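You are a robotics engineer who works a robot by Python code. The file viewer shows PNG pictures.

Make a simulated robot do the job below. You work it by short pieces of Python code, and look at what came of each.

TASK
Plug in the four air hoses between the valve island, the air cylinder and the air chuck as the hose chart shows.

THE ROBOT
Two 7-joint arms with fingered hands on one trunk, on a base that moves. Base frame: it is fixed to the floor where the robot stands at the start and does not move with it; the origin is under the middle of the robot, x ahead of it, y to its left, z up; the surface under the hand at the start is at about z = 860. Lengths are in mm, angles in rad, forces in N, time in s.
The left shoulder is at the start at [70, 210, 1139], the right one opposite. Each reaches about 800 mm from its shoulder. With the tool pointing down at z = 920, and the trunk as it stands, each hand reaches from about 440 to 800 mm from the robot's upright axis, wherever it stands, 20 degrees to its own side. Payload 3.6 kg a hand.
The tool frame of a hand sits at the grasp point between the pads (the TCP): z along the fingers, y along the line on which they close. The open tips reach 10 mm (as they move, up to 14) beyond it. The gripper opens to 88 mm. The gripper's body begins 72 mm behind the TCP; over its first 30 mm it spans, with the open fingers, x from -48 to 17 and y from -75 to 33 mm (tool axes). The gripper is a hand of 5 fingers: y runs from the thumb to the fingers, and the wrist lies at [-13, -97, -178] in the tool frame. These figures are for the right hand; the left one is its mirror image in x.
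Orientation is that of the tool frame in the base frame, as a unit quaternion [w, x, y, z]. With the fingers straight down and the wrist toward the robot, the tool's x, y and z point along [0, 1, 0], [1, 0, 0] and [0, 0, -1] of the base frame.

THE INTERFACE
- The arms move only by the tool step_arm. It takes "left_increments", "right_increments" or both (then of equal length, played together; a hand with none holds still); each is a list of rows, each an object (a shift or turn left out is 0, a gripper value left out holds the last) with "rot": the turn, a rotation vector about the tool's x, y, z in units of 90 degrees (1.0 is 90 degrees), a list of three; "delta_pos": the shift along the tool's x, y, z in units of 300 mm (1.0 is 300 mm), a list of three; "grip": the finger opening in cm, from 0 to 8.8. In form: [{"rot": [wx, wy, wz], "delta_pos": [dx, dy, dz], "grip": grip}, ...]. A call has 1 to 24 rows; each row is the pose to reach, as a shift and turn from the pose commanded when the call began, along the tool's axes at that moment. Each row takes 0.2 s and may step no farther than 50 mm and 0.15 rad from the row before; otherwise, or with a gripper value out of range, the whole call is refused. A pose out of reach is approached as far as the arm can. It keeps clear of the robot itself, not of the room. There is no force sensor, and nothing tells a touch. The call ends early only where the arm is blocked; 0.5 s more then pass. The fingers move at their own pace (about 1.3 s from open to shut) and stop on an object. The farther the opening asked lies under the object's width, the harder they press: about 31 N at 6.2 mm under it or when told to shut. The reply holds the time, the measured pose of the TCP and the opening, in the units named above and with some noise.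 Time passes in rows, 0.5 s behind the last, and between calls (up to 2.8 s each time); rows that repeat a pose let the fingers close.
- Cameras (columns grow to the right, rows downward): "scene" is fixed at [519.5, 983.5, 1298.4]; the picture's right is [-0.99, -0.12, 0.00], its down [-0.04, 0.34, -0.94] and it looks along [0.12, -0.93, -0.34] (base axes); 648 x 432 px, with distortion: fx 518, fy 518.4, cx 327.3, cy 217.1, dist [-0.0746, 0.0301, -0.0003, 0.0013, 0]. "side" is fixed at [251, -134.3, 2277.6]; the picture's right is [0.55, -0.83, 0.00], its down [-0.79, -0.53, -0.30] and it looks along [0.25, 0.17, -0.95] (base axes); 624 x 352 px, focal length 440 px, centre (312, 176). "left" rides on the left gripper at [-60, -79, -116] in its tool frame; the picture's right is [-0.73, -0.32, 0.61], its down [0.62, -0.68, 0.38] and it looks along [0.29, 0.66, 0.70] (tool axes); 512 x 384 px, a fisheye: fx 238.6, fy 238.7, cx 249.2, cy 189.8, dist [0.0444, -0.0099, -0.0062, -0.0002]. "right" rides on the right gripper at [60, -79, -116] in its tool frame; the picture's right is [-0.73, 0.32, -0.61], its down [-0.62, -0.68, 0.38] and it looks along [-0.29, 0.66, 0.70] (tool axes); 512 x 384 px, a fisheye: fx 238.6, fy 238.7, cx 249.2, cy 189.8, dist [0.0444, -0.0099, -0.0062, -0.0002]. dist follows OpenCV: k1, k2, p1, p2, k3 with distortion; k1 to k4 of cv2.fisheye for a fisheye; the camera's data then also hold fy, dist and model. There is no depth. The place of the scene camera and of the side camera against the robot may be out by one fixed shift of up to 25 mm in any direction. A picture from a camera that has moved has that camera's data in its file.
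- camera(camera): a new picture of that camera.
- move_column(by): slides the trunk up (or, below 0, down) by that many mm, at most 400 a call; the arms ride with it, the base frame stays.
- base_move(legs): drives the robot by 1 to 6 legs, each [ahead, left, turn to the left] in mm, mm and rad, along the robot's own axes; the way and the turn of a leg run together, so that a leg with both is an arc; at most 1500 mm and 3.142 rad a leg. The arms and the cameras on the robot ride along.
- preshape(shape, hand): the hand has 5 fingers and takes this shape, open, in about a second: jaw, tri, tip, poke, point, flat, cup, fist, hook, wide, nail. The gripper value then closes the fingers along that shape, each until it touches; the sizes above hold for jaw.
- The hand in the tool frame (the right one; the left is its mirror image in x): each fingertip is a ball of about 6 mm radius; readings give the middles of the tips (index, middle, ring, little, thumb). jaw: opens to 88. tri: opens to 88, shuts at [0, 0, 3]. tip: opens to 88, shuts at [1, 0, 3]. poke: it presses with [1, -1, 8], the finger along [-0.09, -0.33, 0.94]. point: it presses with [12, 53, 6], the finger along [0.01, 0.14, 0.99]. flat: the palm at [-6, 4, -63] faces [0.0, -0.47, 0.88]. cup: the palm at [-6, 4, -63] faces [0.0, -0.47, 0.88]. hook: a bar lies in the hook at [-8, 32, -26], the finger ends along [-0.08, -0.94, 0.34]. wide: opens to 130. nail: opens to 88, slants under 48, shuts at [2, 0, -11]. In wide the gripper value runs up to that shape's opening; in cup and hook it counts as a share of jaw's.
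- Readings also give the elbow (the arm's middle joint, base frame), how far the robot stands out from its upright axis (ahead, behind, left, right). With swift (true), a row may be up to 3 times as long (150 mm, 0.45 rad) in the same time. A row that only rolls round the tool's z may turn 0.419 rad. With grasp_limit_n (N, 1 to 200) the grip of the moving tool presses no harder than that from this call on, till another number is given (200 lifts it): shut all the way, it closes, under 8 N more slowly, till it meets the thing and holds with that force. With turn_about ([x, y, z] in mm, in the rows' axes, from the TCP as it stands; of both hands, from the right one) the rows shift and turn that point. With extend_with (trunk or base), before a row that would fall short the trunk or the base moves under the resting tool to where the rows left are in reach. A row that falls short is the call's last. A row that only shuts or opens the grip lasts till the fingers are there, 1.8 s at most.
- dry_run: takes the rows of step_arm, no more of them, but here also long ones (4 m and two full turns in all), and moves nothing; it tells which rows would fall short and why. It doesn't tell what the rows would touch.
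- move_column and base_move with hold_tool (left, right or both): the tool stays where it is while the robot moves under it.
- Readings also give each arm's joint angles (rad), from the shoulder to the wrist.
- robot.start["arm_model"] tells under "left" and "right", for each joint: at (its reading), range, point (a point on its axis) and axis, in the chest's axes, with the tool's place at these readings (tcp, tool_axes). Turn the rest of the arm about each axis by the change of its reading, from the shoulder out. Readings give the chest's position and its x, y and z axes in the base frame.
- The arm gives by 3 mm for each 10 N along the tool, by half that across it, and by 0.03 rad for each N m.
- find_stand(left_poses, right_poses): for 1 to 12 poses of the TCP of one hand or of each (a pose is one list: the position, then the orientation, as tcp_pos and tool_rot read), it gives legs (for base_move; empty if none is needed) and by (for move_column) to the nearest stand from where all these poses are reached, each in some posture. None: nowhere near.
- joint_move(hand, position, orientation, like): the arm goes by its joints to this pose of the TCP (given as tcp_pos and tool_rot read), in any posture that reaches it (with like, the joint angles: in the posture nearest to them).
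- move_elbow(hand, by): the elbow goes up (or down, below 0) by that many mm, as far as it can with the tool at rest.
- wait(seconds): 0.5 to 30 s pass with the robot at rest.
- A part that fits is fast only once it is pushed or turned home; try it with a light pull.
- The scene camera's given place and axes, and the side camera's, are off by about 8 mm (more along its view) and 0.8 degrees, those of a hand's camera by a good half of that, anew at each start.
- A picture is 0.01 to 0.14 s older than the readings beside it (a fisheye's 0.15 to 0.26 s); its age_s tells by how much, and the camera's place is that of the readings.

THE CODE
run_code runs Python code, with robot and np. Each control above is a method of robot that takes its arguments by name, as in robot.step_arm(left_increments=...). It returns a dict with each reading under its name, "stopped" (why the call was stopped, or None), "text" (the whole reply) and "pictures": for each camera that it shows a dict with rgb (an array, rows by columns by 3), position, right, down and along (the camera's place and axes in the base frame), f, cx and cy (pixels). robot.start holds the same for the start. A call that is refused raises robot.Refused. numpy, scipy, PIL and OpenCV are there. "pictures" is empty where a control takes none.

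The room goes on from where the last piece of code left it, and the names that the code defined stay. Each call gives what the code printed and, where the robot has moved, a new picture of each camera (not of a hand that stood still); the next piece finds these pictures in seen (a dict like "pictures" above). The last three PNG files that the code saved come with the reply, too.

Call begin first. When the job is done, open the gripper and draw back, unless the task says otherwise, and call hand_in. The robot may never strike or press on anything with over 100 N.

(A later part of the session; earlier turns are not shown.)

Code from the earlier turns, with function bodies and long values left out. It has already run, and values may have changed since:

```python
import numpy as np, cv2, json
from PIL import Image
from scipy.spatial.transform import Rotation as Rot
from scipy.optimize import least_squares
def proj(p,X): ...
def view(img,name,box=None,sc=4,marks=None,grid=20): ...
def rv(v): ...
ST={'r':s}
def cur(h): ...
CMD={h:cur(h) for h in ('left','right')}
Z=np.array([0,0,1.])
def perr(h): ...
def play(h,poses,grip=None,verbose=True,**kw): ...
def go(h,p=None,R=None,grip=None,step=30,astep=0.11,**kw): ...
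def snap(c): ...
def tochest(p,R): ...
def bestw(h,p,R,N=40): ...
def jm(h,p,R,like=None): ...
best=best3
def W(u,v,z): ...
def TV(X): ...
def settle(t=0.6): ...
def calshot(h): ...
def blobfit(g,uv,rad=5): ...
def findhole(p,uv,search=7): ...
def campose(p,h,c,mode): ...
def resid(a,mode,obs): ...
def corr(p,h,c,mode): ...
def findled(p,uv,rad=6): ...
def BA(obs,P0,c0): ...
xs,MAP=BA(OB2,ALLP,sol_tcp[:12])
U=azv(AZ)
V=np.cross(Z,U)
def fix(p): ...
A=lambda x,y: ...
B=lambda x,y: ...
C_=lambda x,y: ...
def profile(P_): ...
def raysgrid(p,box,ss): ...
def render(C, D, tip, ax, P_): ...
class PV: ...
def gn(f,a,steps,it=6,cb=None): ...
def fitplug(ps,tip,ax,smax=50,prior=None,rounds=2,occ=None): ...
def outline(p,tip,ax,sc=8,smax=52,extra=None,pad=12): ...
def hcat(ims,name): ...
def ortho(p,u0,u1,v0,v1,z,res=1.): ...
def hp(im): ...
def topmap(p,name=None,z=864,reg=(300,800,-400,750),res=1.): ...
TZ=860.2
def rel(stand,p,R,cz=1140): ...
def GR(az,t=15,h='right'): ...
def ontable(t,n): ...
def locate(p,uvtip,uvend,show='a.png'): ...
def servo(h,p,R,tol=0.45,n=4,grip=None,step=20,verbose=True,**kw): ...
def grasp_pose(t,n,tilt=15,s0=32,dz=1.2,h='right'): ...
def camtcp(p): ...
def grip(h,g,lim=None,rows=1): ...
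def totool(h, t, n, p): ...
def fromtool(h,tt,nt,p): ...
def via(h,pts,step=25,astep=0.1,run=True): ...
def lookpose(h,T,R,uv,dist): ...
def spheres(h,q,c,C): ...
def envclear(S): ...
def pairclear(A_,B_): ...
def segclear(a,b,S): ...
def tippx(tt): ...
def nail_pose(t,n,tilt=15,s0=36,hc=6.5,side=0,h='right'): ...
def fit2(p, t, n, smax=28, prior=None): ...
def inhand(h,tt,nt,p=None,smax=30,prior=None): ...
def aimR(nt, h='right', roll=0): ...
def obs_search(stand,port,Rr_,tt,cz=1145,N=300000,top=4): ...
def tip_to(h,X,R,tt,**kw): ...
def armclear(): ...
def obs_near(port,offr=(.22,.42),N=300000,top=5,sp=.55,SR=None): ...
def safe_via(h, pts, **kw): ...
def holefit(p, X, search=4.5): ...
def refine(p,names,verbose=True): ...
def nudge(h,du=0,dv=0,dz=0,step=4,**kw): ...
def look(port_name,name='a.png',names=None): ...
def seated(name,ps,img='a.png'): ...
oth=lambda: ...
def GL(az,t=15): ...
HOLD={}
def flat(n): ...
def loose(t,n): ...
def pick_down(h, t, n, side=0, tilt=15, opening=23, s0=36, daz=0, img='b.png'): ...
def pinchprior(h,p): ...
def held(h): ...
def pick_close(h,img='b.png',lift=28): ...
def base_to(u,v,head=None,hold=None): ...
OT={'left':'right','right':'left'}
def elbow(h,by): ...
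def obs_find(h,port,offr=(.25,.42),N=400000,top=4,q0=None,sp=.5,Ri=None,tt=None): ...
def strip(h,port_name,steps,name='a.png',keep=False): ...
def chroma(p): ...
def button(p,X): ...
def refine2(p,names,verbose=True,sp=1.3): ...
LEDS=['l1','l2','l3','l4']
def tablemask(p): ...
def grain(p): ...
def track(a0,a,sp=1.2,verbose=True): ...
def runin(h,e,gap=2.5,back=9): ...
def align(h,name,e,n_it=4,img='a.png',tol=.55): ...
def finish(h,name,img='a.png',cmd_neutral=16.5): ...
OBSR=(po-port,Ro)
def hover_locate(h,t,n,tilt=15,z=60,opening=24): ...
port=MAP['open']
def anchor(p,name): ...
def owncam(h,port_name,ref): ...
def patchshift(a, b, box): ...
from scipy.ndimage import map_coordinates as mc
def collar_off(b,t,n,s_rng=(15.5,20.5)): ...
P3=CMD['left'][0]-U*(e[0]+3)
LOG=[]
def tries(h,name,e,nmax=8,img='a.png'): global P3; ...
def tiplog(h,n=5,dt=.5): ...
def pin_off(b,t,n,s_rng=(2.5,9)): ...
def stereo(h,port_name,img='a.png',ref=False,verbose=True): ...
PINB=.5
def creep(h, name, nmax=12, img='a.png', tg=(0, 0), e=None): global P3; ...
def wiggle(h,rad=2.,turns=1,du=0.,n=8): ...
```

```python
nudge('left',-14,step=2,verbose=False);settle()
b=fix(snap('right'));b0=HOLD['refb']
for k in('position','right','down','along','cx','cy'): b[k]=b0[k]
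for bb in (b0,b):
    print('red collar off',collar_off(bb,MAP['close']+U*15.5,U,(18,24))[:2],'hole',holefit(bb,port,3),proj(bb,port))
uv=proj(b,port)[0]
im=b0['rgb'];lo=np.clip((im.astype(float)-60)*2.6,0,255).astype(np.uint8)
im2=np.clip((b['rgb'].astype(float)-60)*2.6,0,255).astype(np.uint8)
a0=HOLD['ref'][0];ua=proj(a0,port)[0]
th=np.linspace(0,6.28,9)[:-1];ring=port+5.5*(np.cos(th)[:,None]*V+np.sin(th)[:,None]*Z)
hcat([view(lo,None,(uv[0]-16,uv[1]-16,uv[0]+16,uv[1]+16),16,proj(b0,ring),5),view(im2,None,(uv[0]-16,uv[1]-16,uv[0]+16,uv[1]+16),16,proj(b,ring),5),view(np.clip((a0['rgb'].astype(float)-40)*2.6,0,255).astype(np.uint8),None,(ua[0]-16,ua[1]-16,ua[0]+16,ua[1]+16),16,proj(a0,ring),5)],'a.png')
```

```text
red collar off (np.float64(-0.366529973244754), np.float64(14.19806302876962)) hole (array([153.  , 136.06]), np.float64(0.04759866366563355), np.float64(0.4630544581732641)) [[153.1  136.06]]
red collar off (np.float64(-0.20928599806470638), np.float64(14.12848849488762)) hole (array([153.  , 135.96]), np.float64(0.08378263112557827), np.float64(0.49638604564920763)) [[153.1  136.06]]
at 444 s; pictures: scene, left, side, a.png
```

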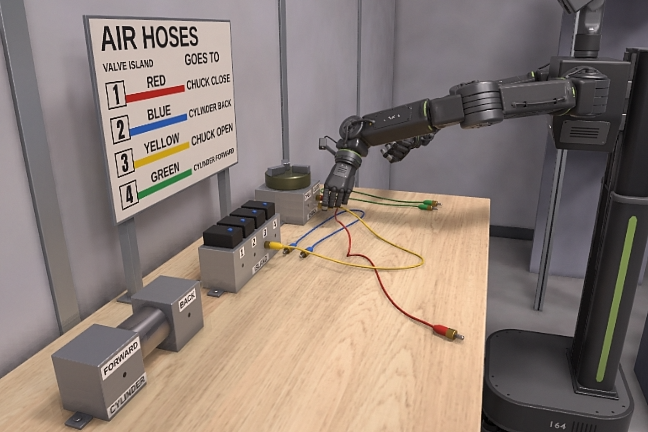

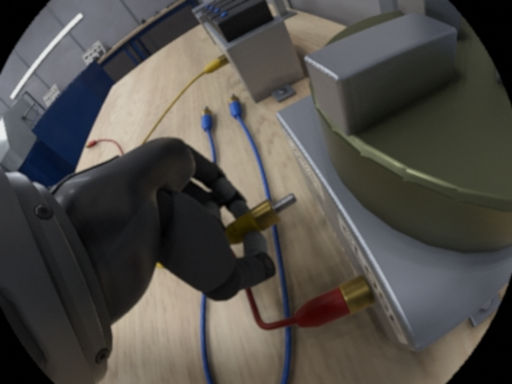

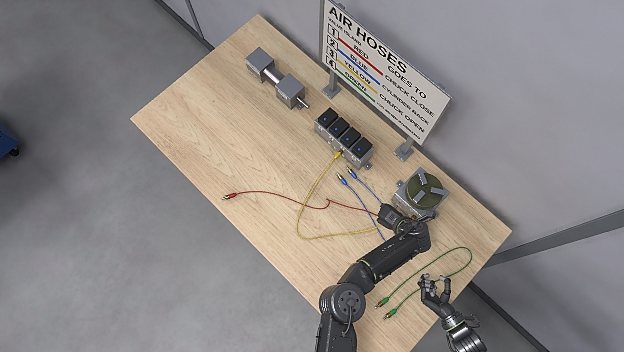

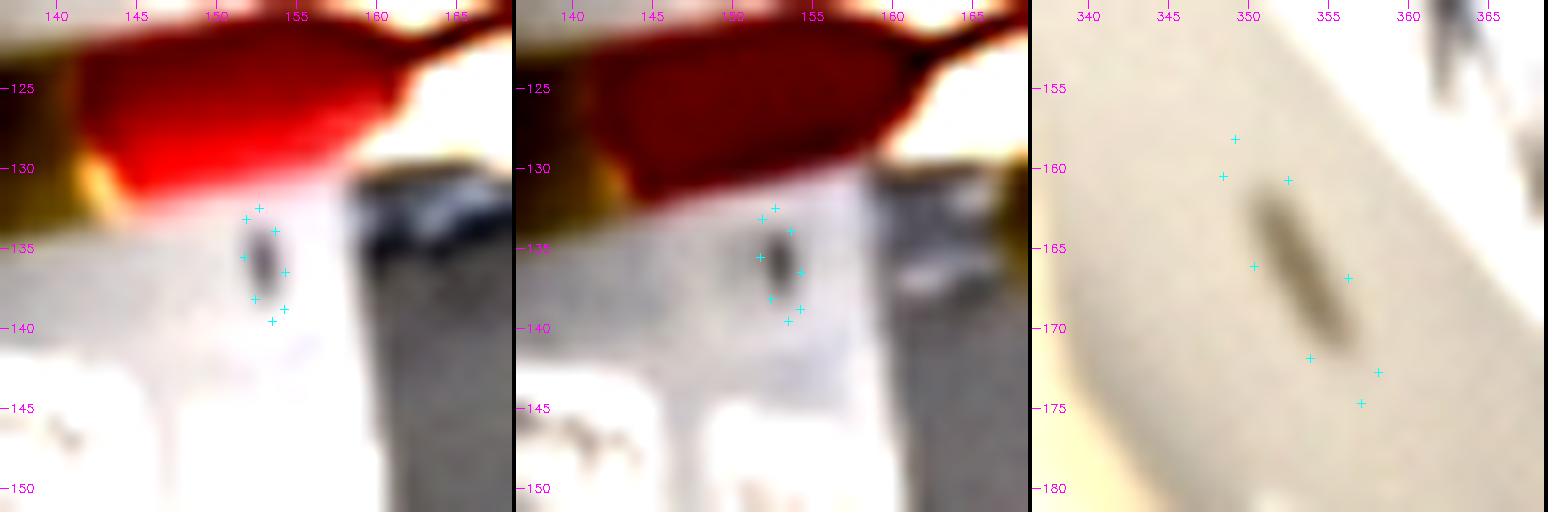

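```python
def square(h,n,gain=1.):
    w=np.cross(n,U)*gain;tt,nt=HOLD[h];p,R=CMD[h];R2=rv(w)@R;tip=p+R@tt
    print('turn by',np.degrees(TV(w)));go(h,tip-R2@tt,R2,step=3,astep=.02)
grip('left',0,14,2)
nudge('left',-30,step=4,verbose=False);nudge('left',8,step=1.5,verbose=False);settle()
e,n=stereo('left','open',None);square('left',n);settle()
e,n=stereo('left','open','b.png')
```

```text
grip None 5.4 [[-2.9, 6.8, -10.1], [6.3, -2.2, -47.8], [-2.7, -10.7, -11.4]] err [-0.46  2.26  0.52]
left 259 res [('open', [0.0, 0.0])] shift [-1.09  1.79  0.9 ] rot [0.04 0.01 0.02]
   anchors [array([-0.68,  0.  ])]
right 260 res [('open', [-0.1, -0.1])] shift [-0.96  0.63  1.35] rot [ 0.07 -0.01  0.06]
TIP [-33.77  -1.35   1.09] yaw 3.3 pitch -1.6 collar -0.1 w 13.6 pin -1.8 (0.50 0.16) px [296.1 197.1] d 138.9
turn by [-0.   -1.56 -3.26]
left at [ 636.2 -160.5  889.4] err [-1.88  1.32  1.23] [-0.11 -0.1   0.18] open 5.7 q [ 1.63  0.87 -2.02  1.2   1.03 -1.28  2.21]
left 261 res [('open', [0.0, 0.0])] shift [-0.98  0.88  0.26] rot [0.02 0.01 0.02]
   anchors [array([-1.04,  0.12])]
right 262 res [('open', [-0.1, -0.1])] shift [-0.99  0.63  1.34] rot [ 0.07 -0.01  0.06]
TIP [-33.6   -2.68   0.09] yaw -1.2 pitch -0.3 collar 0.6 w 14.1 pin -0.1 (0.44 0.21) px [296.  198.3] d 139.0
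at 450 s; pictures: scene, left, side, b.png
```

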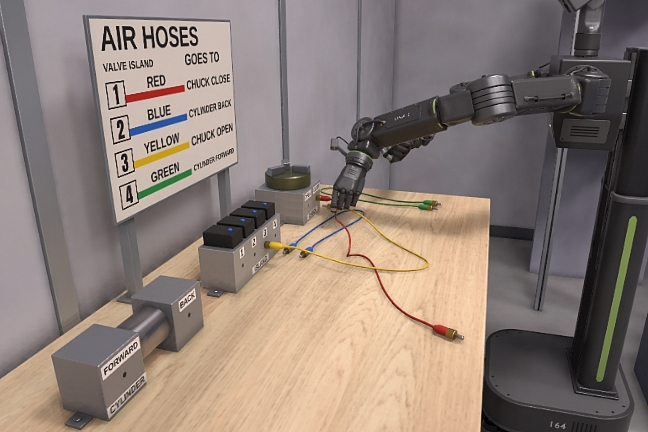

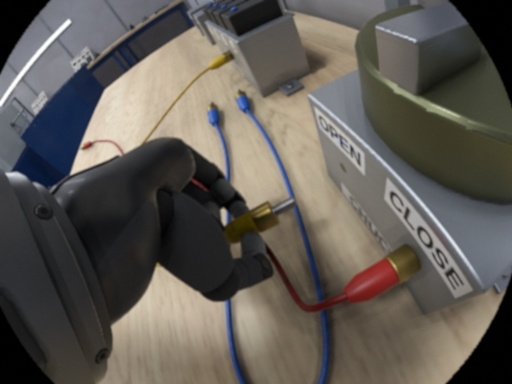

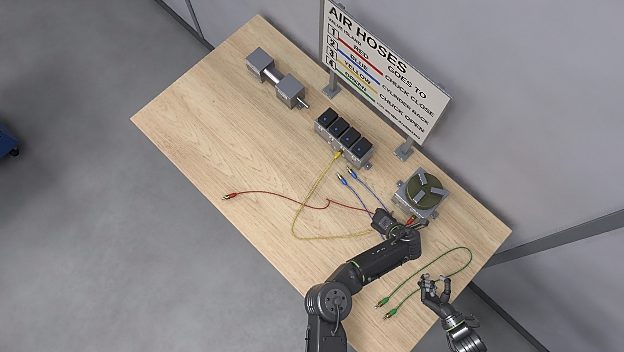

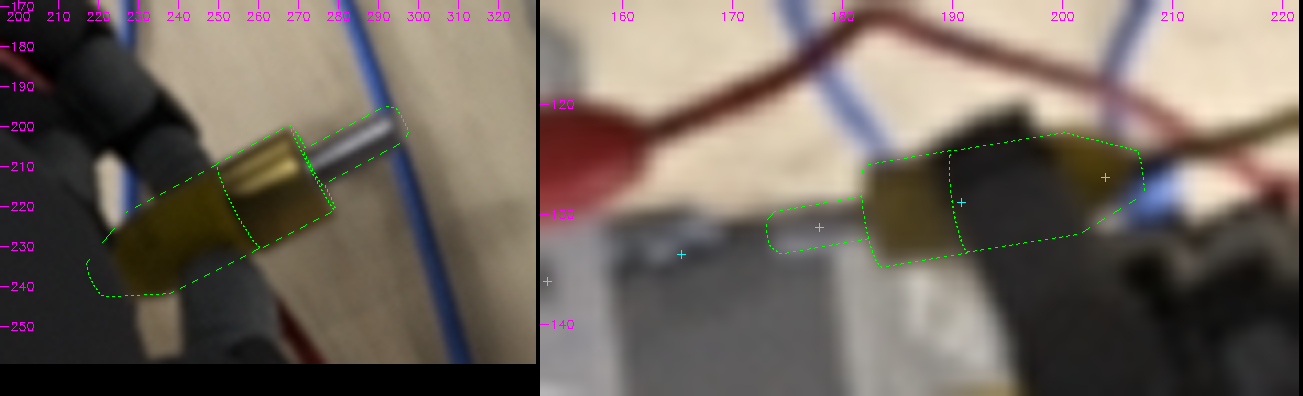

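```python
runin('left',e,5,9);settle(.5)
ok=creep('left','open',img='c.png')
```

```text
TIP [-4.3   2.11 -0.06] yaw 1.0 pitch -1.0 collar 0.1 w 14.6 pin 0.5 (0.24 0.13) px [294.6 196.2] d 140.0
TIP [-1.66 -0.24  0.75] yaw 0.9 pitch 1.1 collar -0.0 w 14.6 pin -0.1 (0.38 0.06) px [295.  195.8] d 139.3
TIP [-0.9   0.78  0.36] yaw 1.2 pitch 1.6 collar -0.5 w 14.3 pin -0.5 (0.40 0.04) px [295.1 195.5] d 139.4
TIP [-1.94  0.62 -0.46] yaw 1.5 pitch 1.1 collar -0.5 w 14.0 pin -0.3 (0.36 0.08) px [295.  195.6] d 139.9
TIP [-2.34 -0.07  0.25] yaw 1.9 pitch 0.9 collar -0.3 w 14.4 pin -0.1 (0.33 0.08) px [294.9 195.6] d 139.7
TIP [4.16 0.82 0.25] yaw 2.9 pitch 2.0 collar -1.2 w 13.7 pin -1.7 (0.45 0.03) px [294.4 194.7] d 140.1
IN
at 460 s; pictures: scene, left, side, c.png
```

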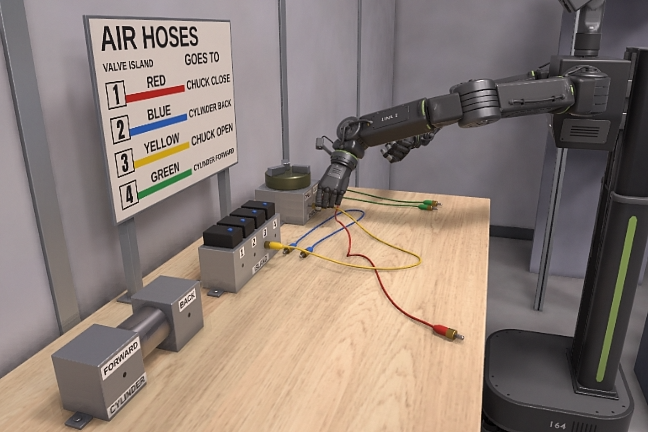

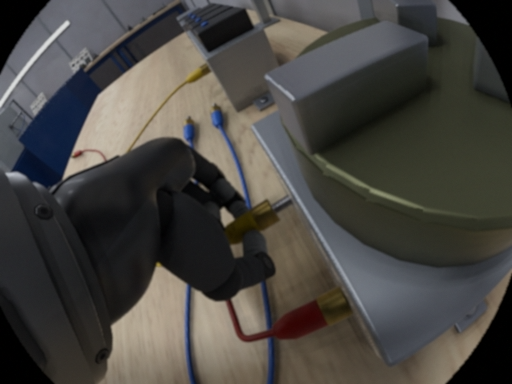

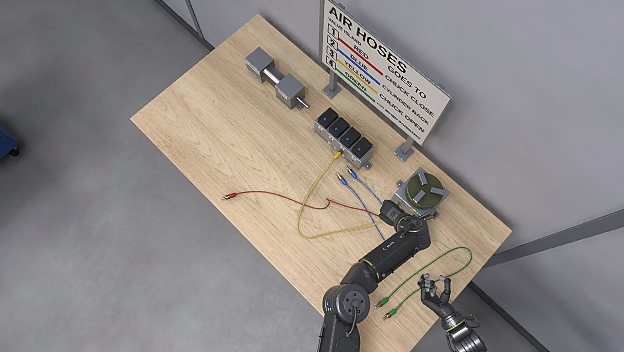

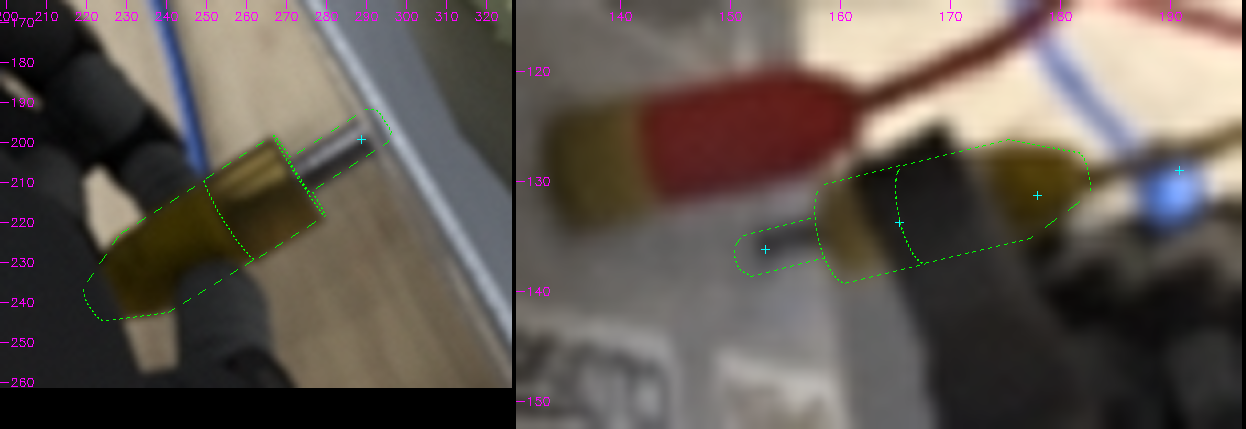

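```python
def strip(h,port_name,steps,name='a.png',keep=False):
    X=MAP[port_name];o=OT[h];b0=HOLD['refb'];uv=proj(b0,X)[0].astype(int)
    if not keep: HOLD['A1']=[];HOLD['A2']=[]
    for st_ in steps:
        if st_ is not None: nudge(h,*np.atleast_1d(st_),step=1.0,verbose=False)
        a=snap(h);b=snap(o)
        print('cmd U %.1f'%((CMD[h][0]-P3)@U-3),'lag %.1f'%((perr(h)[0]+camtcp(a)[0]-CMD[h][0])@U/2),'err',TV(perr(h)[0]),'open',ST['r'][h+'_opening'])
        bx=(195,185,295,260) if h=='right' else (205,180,305,255)
        HOLD['A1'].append(view(a['rgb'],None,bx,3.2,None,10));HOLD['A2'].append(view(b['rgb'],None,(uv[0]-20,uv[1]-20,uv[0]+20,uv[1]+20),8,proj(b0,[X,X-U*12]),10))
    Image.fromarray(np.vstack([np.hstack(HOLD['A1']),np.hstack(HOLD['A2'])])).save(name)
strip('left','open',[5],'a.png');grip('left',0,25,2)
strip('left','open',[5,3,2.5],'a.png',keep=True)
```

```text
cmd U 10.5 lag -1.9 err [-1.32  1.91  1.22] open 4.8
grip None 4.3 [[-3.1, 6.4, -9.6], [7.1, -1.8, -49.4], [-2.8, -7.9, -12.8]] err [-0.83  1.49  0.92]
cmd U 15.5 lag -5.1 err [-4.37  1.24 -1.88] open 0.2
cmd U 18.5 lag -6.8 err [-6.66  0.15 -3.68] open 0.2
cmd U 21.0 lag -4.7 err [-4.54  0.98 -1.78] open 0.2
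at 465 s; pictures: scene, left, side, a.png
```

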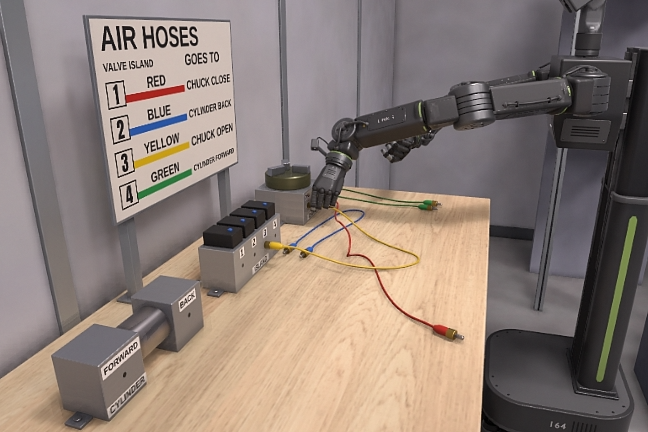

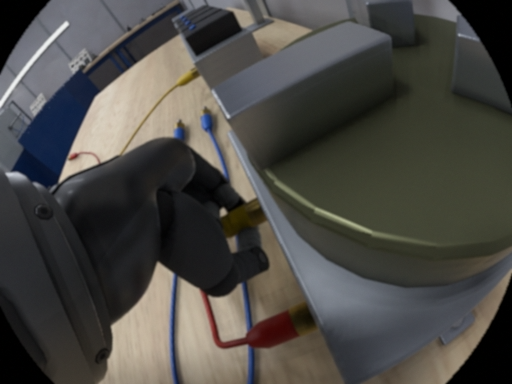

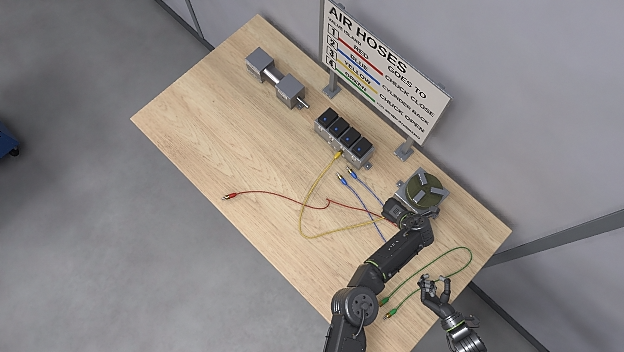

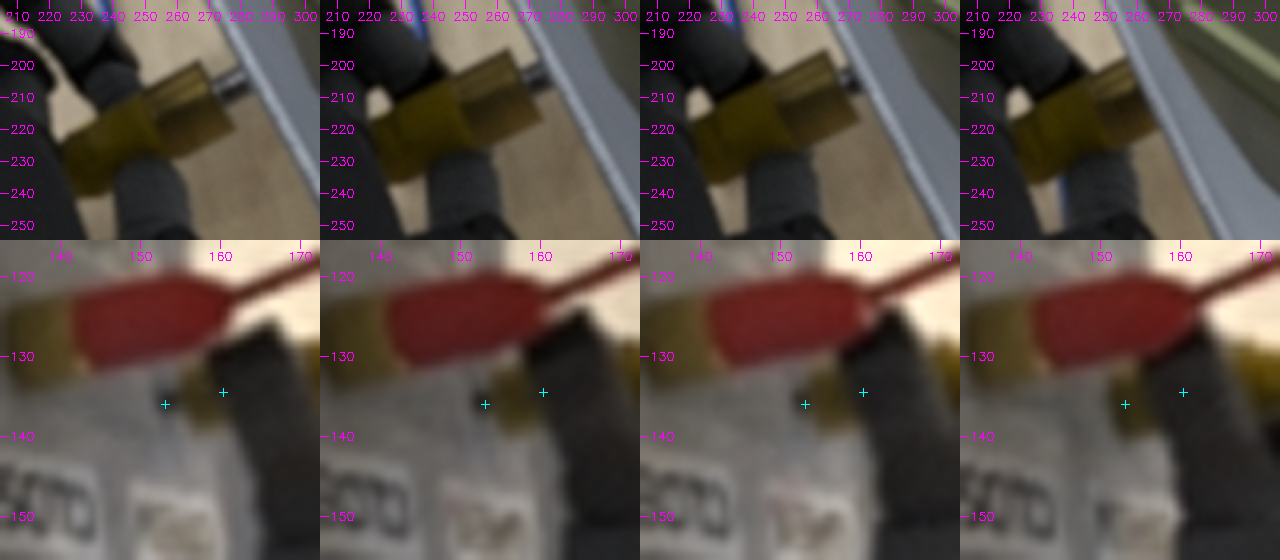

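```python
nudge('left',1.5,step=1)
finish('left','open','b.png',17.5)
```

```text
left at [ 686.8 -169.2  885.7] err [-5.47  2.23 -1.78] [-0.13 -0.1   0.29] open 0.2 q [ 1.52  0.64 -1.94  0.76  1.11 -1.2   2.02]
grip None 0.2 [[-4.1, 3.2, -8.4], [7.3, -1.1, -48.9], [-2.0, -7.6, -12.9]] err [-1.32  0.83 -1.38]
cmd U 17.5 lag -1.5 err [-1.32  0.83 -1.38] open 0.2
cmd U 12.5 lag 1.2 err [ 1.2  -0.63 -0.78] open 0.2
grip None 25.1 [[-1.3, 18.2, -10.0], [8.5, -3.6, -40.2], [-0.7, -19.1, -12.3]] err [-1.51  0.71  2.42]
left collar gap -1.50 mm
right collar gap -2.00 mm
at 475 s; pictures: scene, left, side, b.png
```

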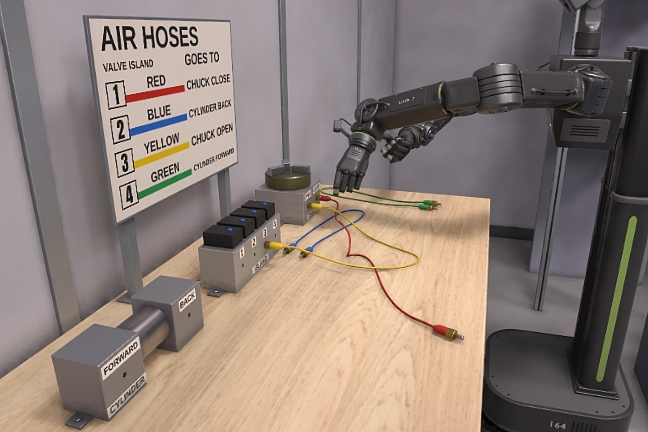

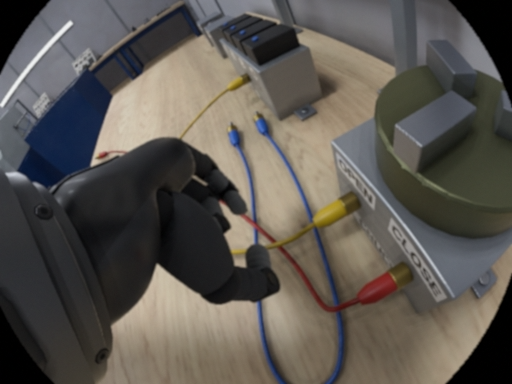

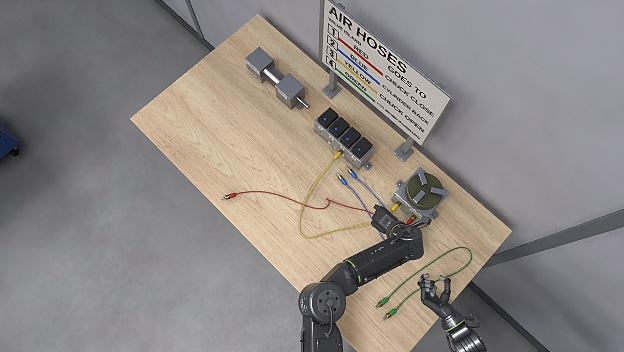

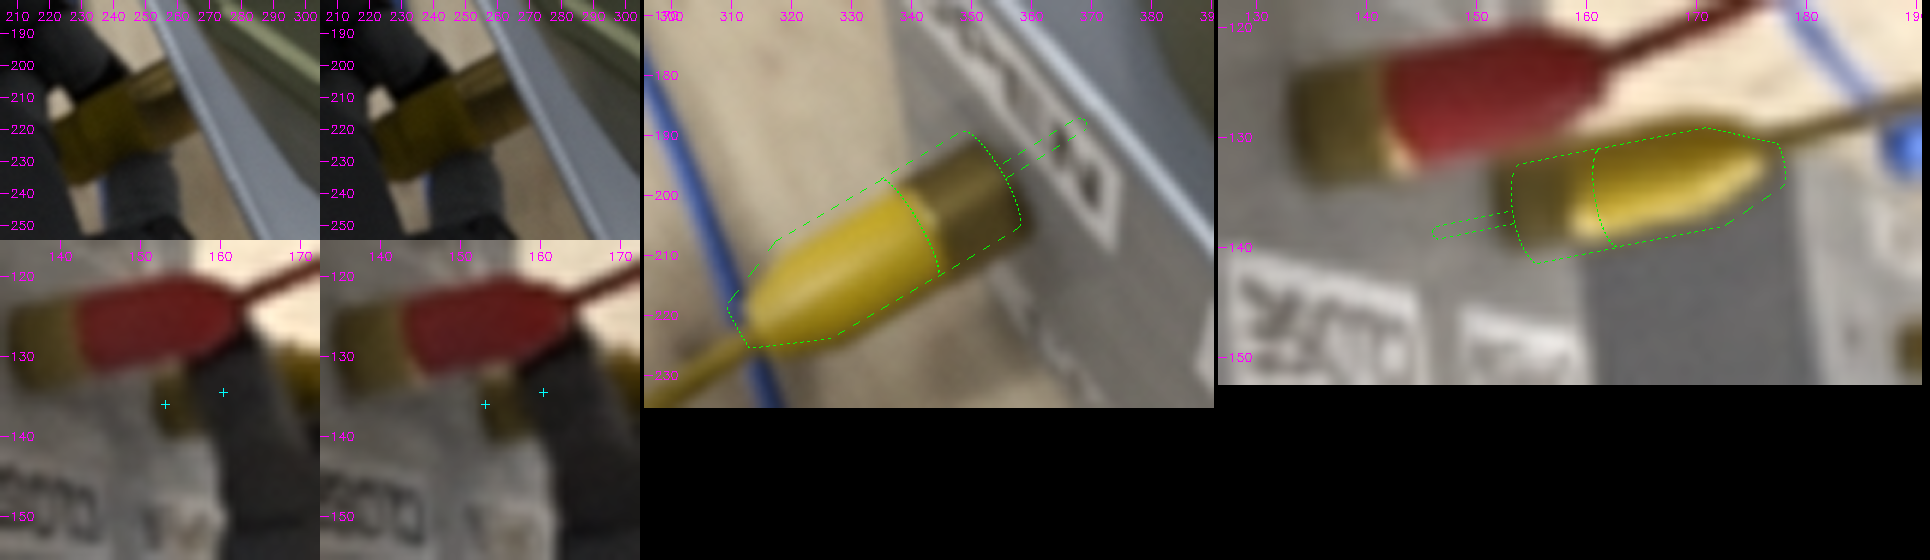

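```python
ANCH=[]
Mir=np.c_[U,V,Z]@np.diag([1,-1,1])@np.c_[U,V,Z].T
OBSL=(Mir@OBSR[0],Mir@OBSR[1]@np.diag([-1,1,1]))
safe_via('left',[(W(560,-60,1040),GL(335,15)),(W(500,-80,1100),GL(260,10))])
Rn=GR(100,10);mid=CMD['right'][1]@rv(Rot.from_matrix(CMD['right'][1].T@Rn).as_rotvec()*.5)
safe_via('right',[(W(540,-400,1090),CMD['right'][1]),(W(540,-600,1090),mid),(W(540,-760,1080),Rn)])
print(ST['r']['right_joint angles'])
for v in (450,520,600): print(v,round(float(best('right',*rel((30,v),W(697,120,857),GR(72,20),1160))[0]),2))
base_to(30,520)
```

```text
path clear env 64 other 69
left at [ 476.2 -167.  1100.8] err [-1.85 -0.06  0.8 ] [-0.11 -0.3  -0.26] open 24.4 q [ 2.15  1.57 -1.78  1.73  1.78 -1.27  0.06]
path clear env 100 other 175
!! STOP None [ 20.13 109.14   4.2 ] [-0.64 -0.67  0.56]
clock: 487.3
left_tcp_pos: [476.1, -166.7, 1100.6]
left_tool_rot: [0.051, 0.818, 0.569, -0.071]
left_opening: 24.4
left_shape: nail
left_fingertips: [[-1.3, 18.2, -10.0], [6.9, -3.2, -39.7], [21.1, -4.9, -46.7], [29.9, -7.0, -51.8], [-0.7, -19.1, -12.3]]
left_joint angles: [2.143, 1.567, -1.784, 1.724, 1.778, -1.271, 0.056]
left_elbow: [132.2, -26.4, 1168.8]
right_tcp_pos: [417.6, -734.2, 1084.2]
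right_tool_rot: [0.37, 0.418, 0.829, 0.05]
right_opening: 27.6
right_shape: nail
right_fingertips: [[1.9, 20.4, -10.7], [-7.4, -3.4, -39.0], [-20.6, -6.4, -45.9], [-30.9, -6.7, -52.7], [1.0, -20.4, -10.7]]
right_joint angles: [0.646, 0.574, -0.396, 2.403, -2.618, 1.421, 3.005]
right_elbow: [123.0, -924.2, 964.9]
right hand out of reach, approached as far as the arm can: row 8 (row 8: joint 6, 7 at its end (1 is at the shoulder); short by 10.0 mm and 0.122 rad)
right joints allow a turn about the tool's z of: [0.0, -4.712]
trunk travel left (down, up): [-696.0, 244.0]
robot x, y, heading: [-57.3, -520.3, -0.181]
stands out: [525.0, 267.0, 579.0, 439.0]
chest position: [-56.1, -517.0, 1161.2]
chest axes: [[0.9838, -0.1791, -0.002], [0.1791, 0.9838, -0.0011], [0.0022, 0.0008, 1.0]]
[0.646, 0.574, -0.396, 2.403, -2.618, 1.421, 3.005]
450 0.86
520 0.88
600 0.57
base None U,V 31 539 head -10.9 chest z 1160.2 L [ 501.57  976.18 1101.3 ] R [ 540.67  404.82 1083.4 ]
at 494 s; pictures: scene, right, left, side
```

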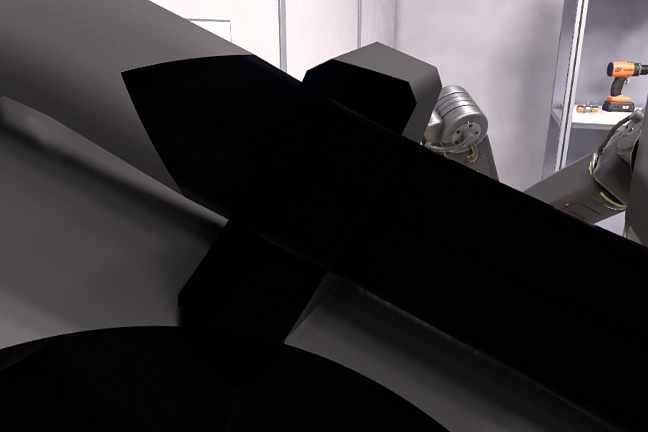

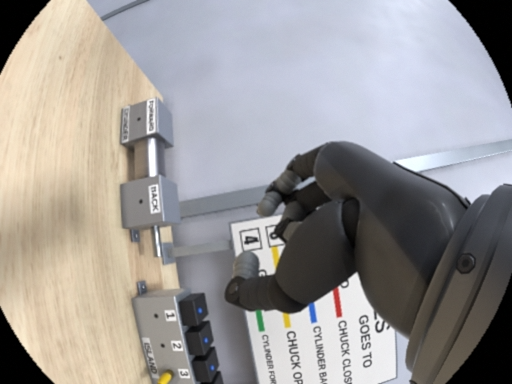

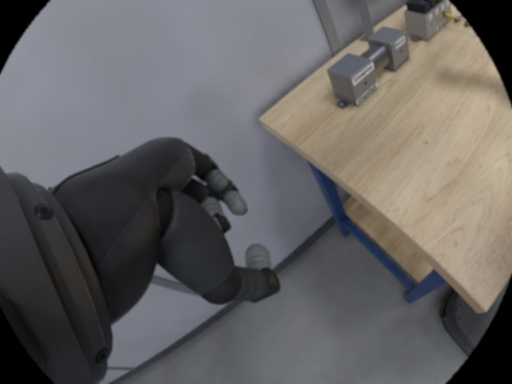

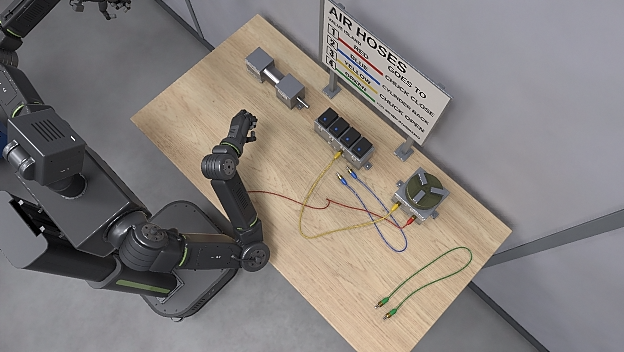

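```python
go('right',W(540,400,1200))
jm('right',W(540,280,1200),GR(110,10))
via('left',[(W(540,800,1100),GL(250,10))])
via('right',[(W(620,150,1020),GR(80,20))]);grip('right',23)
settle();g0=refine2(fix(snap('right')),['i1','i2','i4']+LEDS)
im=ortho(g0,560,760,20,280,TZ+7,.25);Image.fromarray(im).save('a.png')
```

```text
!! STOP None [   1.81    5.63 -112.7 ] [-0. -0. -0.]
clock: 494.1
left_tcp_pos: [665.9, 871.9, 1101.6]
left_tool_rot: [0.051, 0.82, 0.565, -0.071]
left_opening: 24.4
left_shape: nail
left_fingertips: [[-1.3, 18.2, -10.0], [6.9, -3.2, -39.7], [21.1, -4.9, -46.7], [29.9, -7.0, -51.8], [-0.7, -19.1, -12.3]]
left_joint angles: [2.143, 1.567, -1.784, 1.723, 1.778, -1.271, 0.054]
left_elbow: [322.2, 1014.9, 1173.0]
right_tcp_pos: [603.9, 304.1, 1087.3]
right_tool_rot: [0.371, 0.422, 0.826, 0.047]
right_opening: 27.6
right_shape: nail
right_fingertips: [[1.9, 20.4, -10.7], [-7.4, -3.4, -39.0], [-20.6, -6.4, -45.9], [-30.9, -6.7, -52.7], [1.0, -20.4, -10.7]]
right_joint angles: [0.66, 0.583, -0.4, 2.398, -2.608, 1.419, 3.012]
right_elbow: [307.0, 115.9, 972.6]
right hand out of reach, approached as far as the arm can: row 1 (row 1: joint 6, 7 at its end (1 is at the shoulder); short by 25.0 mm and 0.0 rad)
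right joints allow a turn about the tool's z of: [0.0, -4.712]
trunk travel left (down, up): [-696.0, 244.0]
robot x, y, heading: [125.7, 525.3, -0.191]
stands out: [526.0, 267.0, 579.0, 441.0]
chest position: [131.0, 526.1, 1161.3]
chest axes: [[0.982, -0.1889, -0.0021], [0.1889, 0.982, -0.0011], [0.0023, 0.0007, 1.0]]
margin 0.32 [ 2.58  1.02 -2.23  1.7   2.09 -1.09  0.26]
right jm None [ 581.1  180.4 1200.4] [0.18 0.05 0.4 ] [ 0.05 -0.29 -0.01] [ 2.5   1.05 -2.1   1.71  2.03 -1.14  0.29]
left at [ 673.9  691.  1100.1] err [ 1.25 -1.2   0.1 ] [-0.08  0.02  0.04] open 24.4 q [ 2.08  1.25 -1.81  1.91  1.73 -1.08  0.4 ]
right at [ 638.3   39.6 1021.9] err [1.56 1.32 1.9 ] [-0.08 -0.01  0.15] open 27.7 q [ 2.06  1.2  -2.15  1.53  1.74 -0.74  0.55]
grip None 22.5 [[1.7, 17.5, -10.5], [-6.7, -3.0, -39.6], [1.8, -17.4, -12.4]] err [1.39 1.69 2.  ]
right 289 res [('i1', [-0.0, -0.0]), ('i2', [-0.0, -0.0]), ('i4', [0.0, -0.0])] shift [-0.95  0.12 -1.1 ] rot [-0.01  0.06  0.01]
at 507 s; pictures: scene, right, left, side, a.png
```

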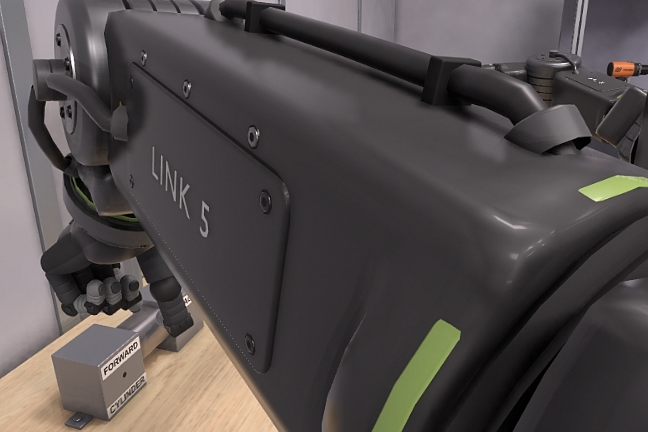

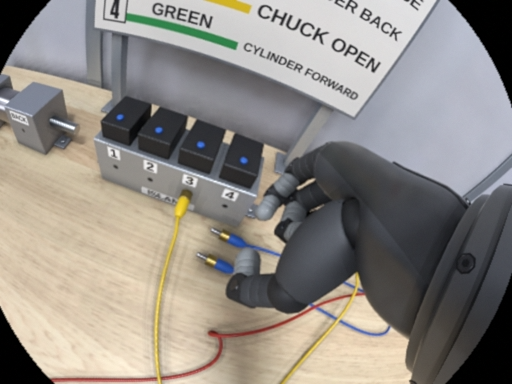

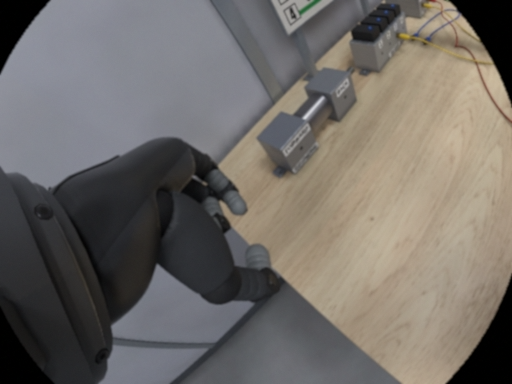

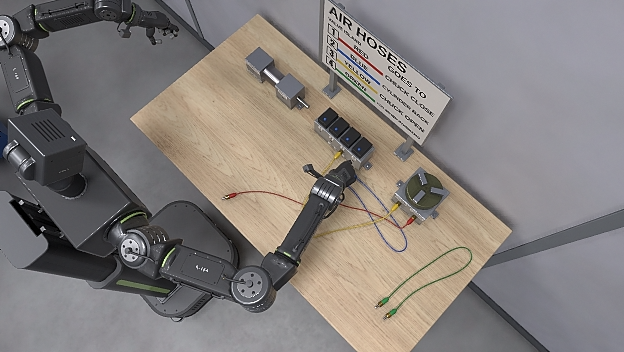

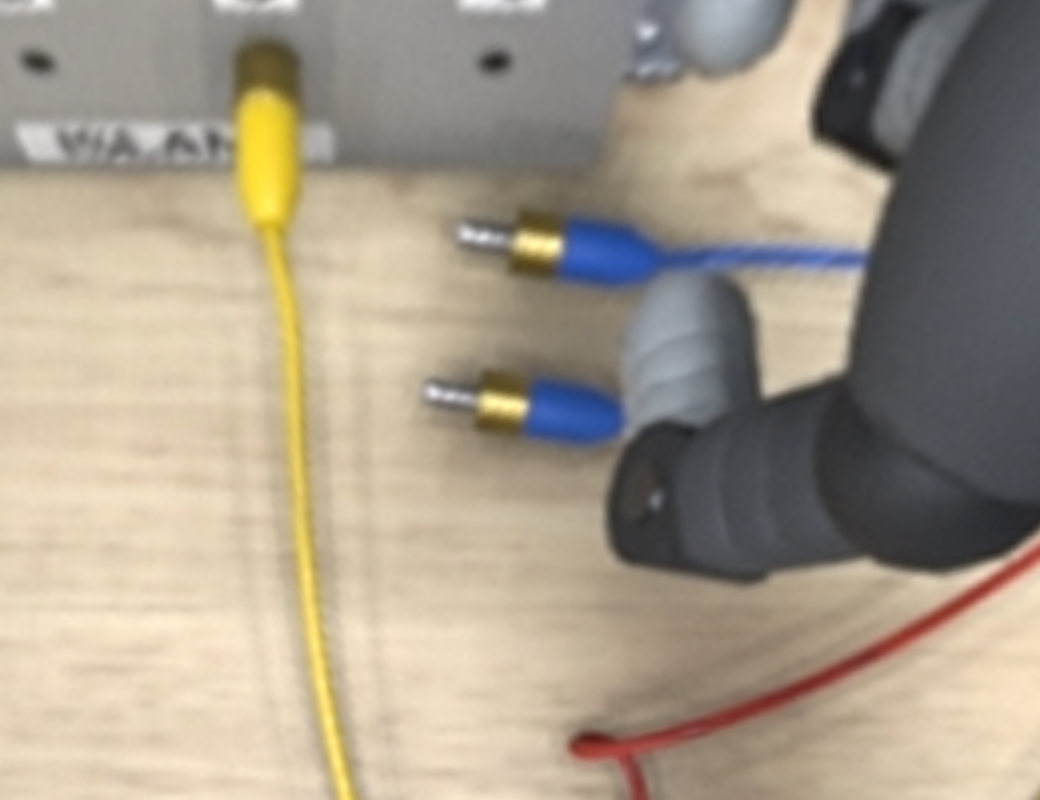

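```python
import inspect
p=snap('side'); topmap(p,'a.png')
```

```text
at 507 s; pictures: a.png
```

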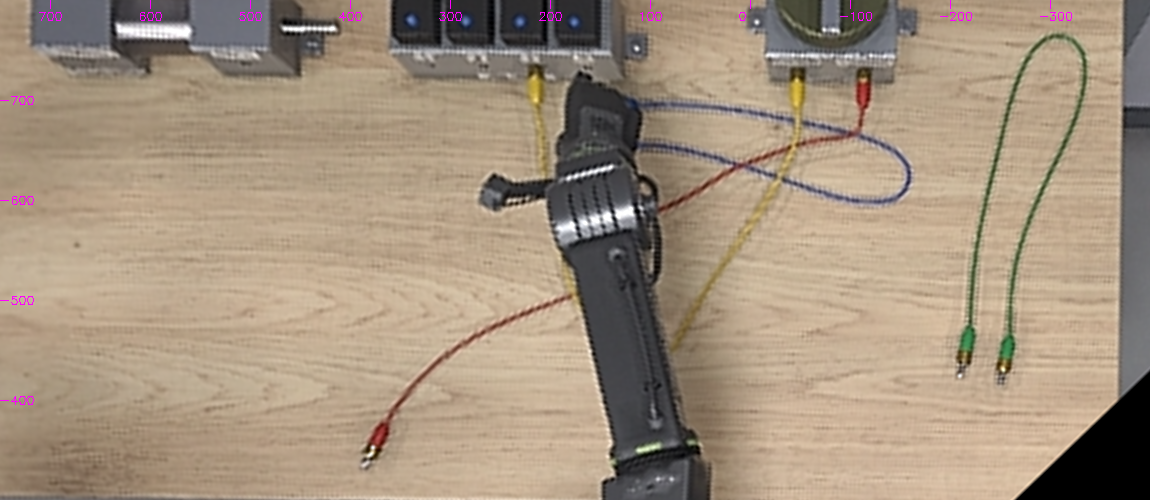

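```python
g0=refine2(fix(snap('right')),[k for k in oth() if k[0]=='i']+LEDS)
hcat([view(g0['rgb'],None,(130,150,330,300),5,None,10)],'a.png')
```

```text
right 291 res [('i1', [0.0, -0.0]), ('i2', [-0.0, -0.0]), ('i4', [0.0, -0.0])] shift [-0.97  0.11 -1.08] rot [-0.    0.06  0.01]
at 507 s; pictures: a.png
```

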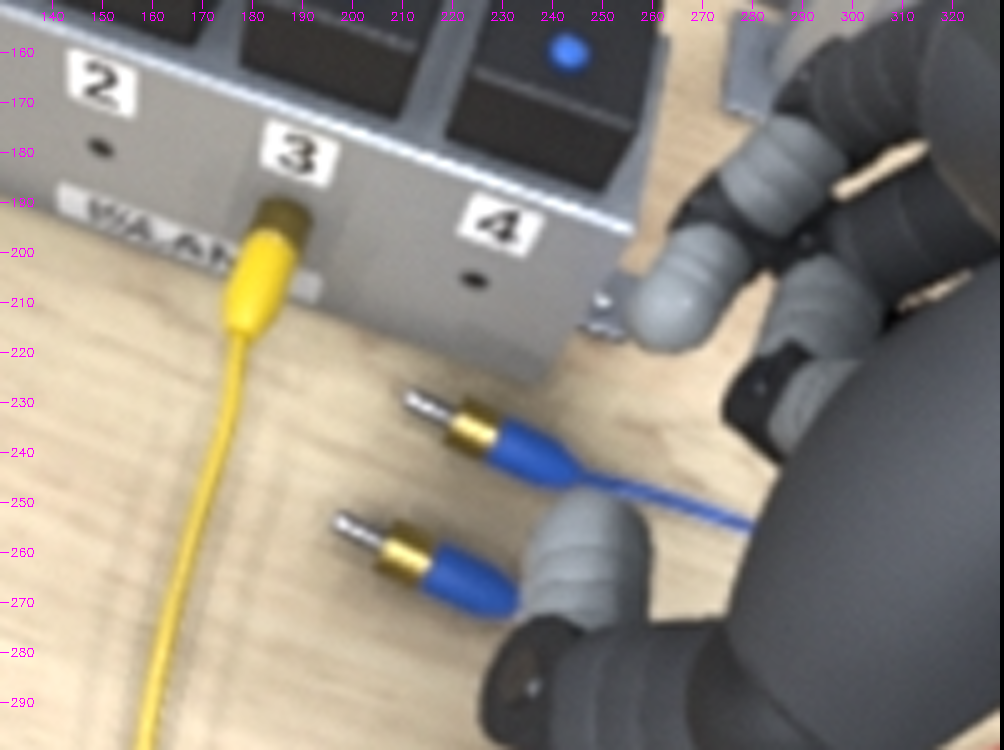

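```python
tb1,nb1=locate(g0,(211,229),(247,244),None)
tb2,nb2=locate(g0,(197,254),(234,271),None)
h='right'
gp,gR=nail_pose(tb1,rv(Z*np.radians(-7))@nb1,20,s0=39)
c=tb1-nb1*39;c[2]=TZ+6.5;gp=c-gR@np.array([2,0,-11.])
print(TV(gp),bestw(h,gp,gR)[0])
if safe_via(h,[(gp+Z*45,gR)],need=-10):
    settle();g1=fix(snap(h));t1,n1=fit2(g1,tb1,nb1,50,loose);print(TV(t1),np.degrees(np.arctan2(n1@V,n1@U)))
    print([TV(cur(h)[0]+cur(h)[1]@np.array(x)) for x in ST['r']['right_fingertips']])
    hcat([view(g1['rgb'],None,(150,100,400,320),4,None,10)],'a.png')
```

```text
tip [701.84 165.99 867.  ] az 81.57621464585282 pitch -0.5009725530167556
tip [662.33 174.92 867.34] az 81.19189063318483 pitch 0.5254531258550023
[696.63 129.23 855.68] 0.8791828593462346
path clear env -6 other 569
right at [708.5   4.  901. ] err [-0.   -0.32  0.32] [0.16 0.22 0.17] open 22.7 q [ 1.61  0.92 -2.01  1.04  1.95 -0.52  0.34]
[702.18 165.63 867.55] 82.8494028258859
[array([713.14, 122.46, 911.29]), array([688.73, 110.66, 935.83]), array([681.61,  96.43, 937.5 ]), array([677.93,  85.29, 939.3 ]), array([679.16, 131.61, 913.36])]
at 509 s; pictures: scene, right, side, a.png
```

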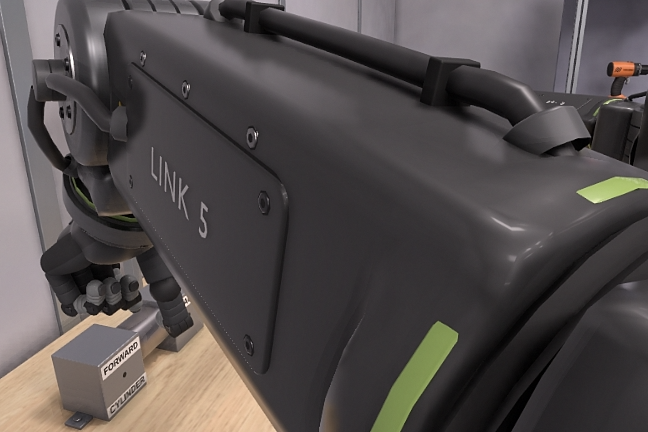

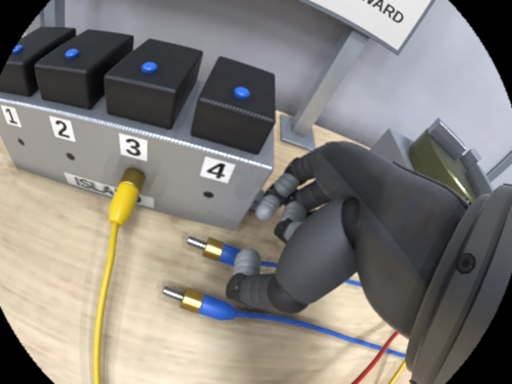

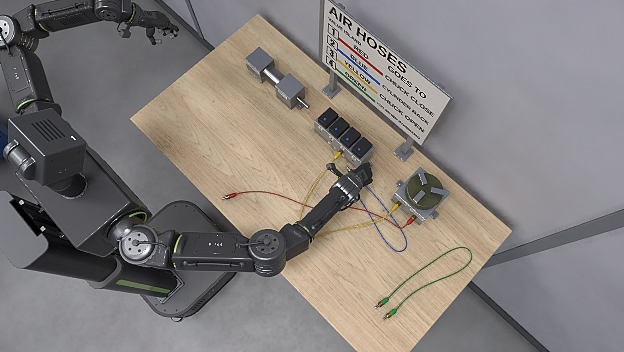

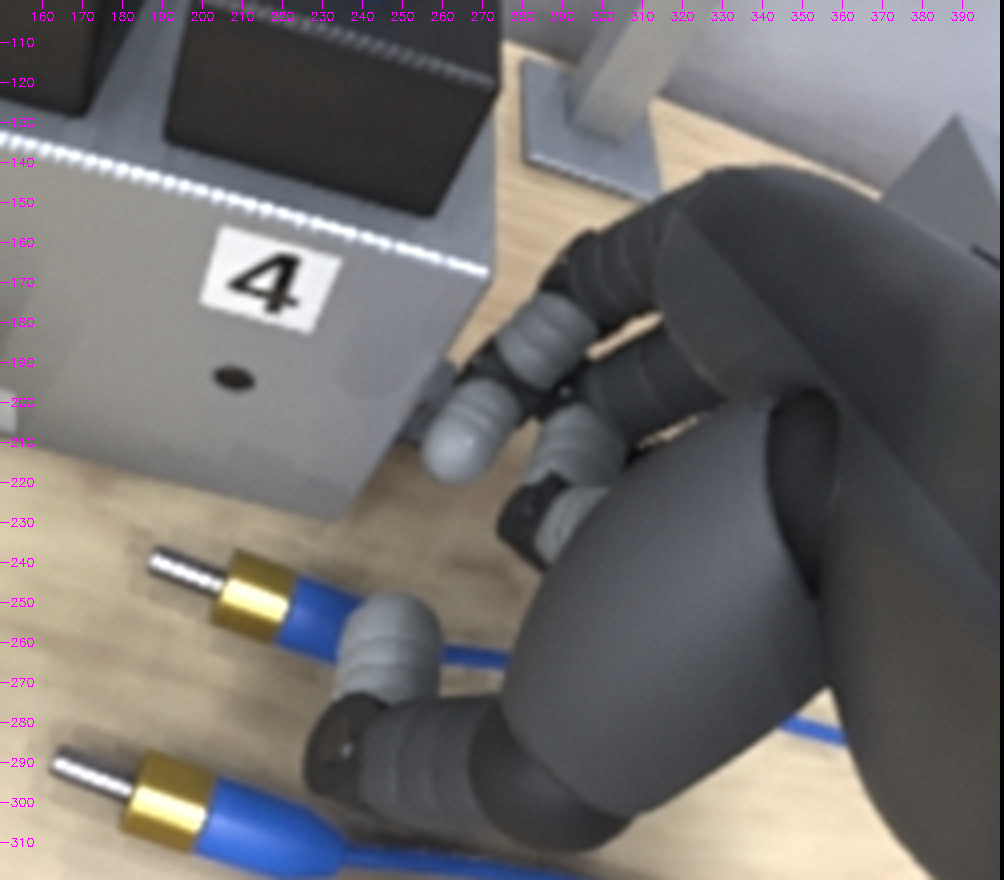

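```python
r=pick_down(h,t1,n1,tilt=20,opening=22,s0=38,daz=-7)
print(perr(h))
print([TV(cur(h)[0]+cur(h)[1]@np.array(x)) for x in ST['r']['right_fingertips']])
```

```text
moved by [ 0.22 -0.07  0.22] az 83.1 pitch 2.8
command offset [ 0.52  0.26 -0.66]
right at [711.3   5.4 855.7] err [0.4  0.82 2.98] [ 0.2   0.21 -0.15] open 22.3 q [ 1.44  0.87 -1.9   0.91  2.04 -0.48  0.17]
in tool [37.21 -4.97  1.11] [ 0.94 -0.11  0.31] [[2.2, 17.6, -10.4], [1.3, -16.9, -12.4]]
(array([0.4 , 0.82, 2.98]), array([ 0.,  0., -0.]))
[array([715.97, 125.1 , 866.14]), array([691.69, 112.15, 890.6 ]), array([684.95,  97.72, 892.25]), array([681.57,  86.48, 894.04]), array([682.11, 131.86, 867.87])]
at 513 s; pictures: scene, right, side, b.png
```

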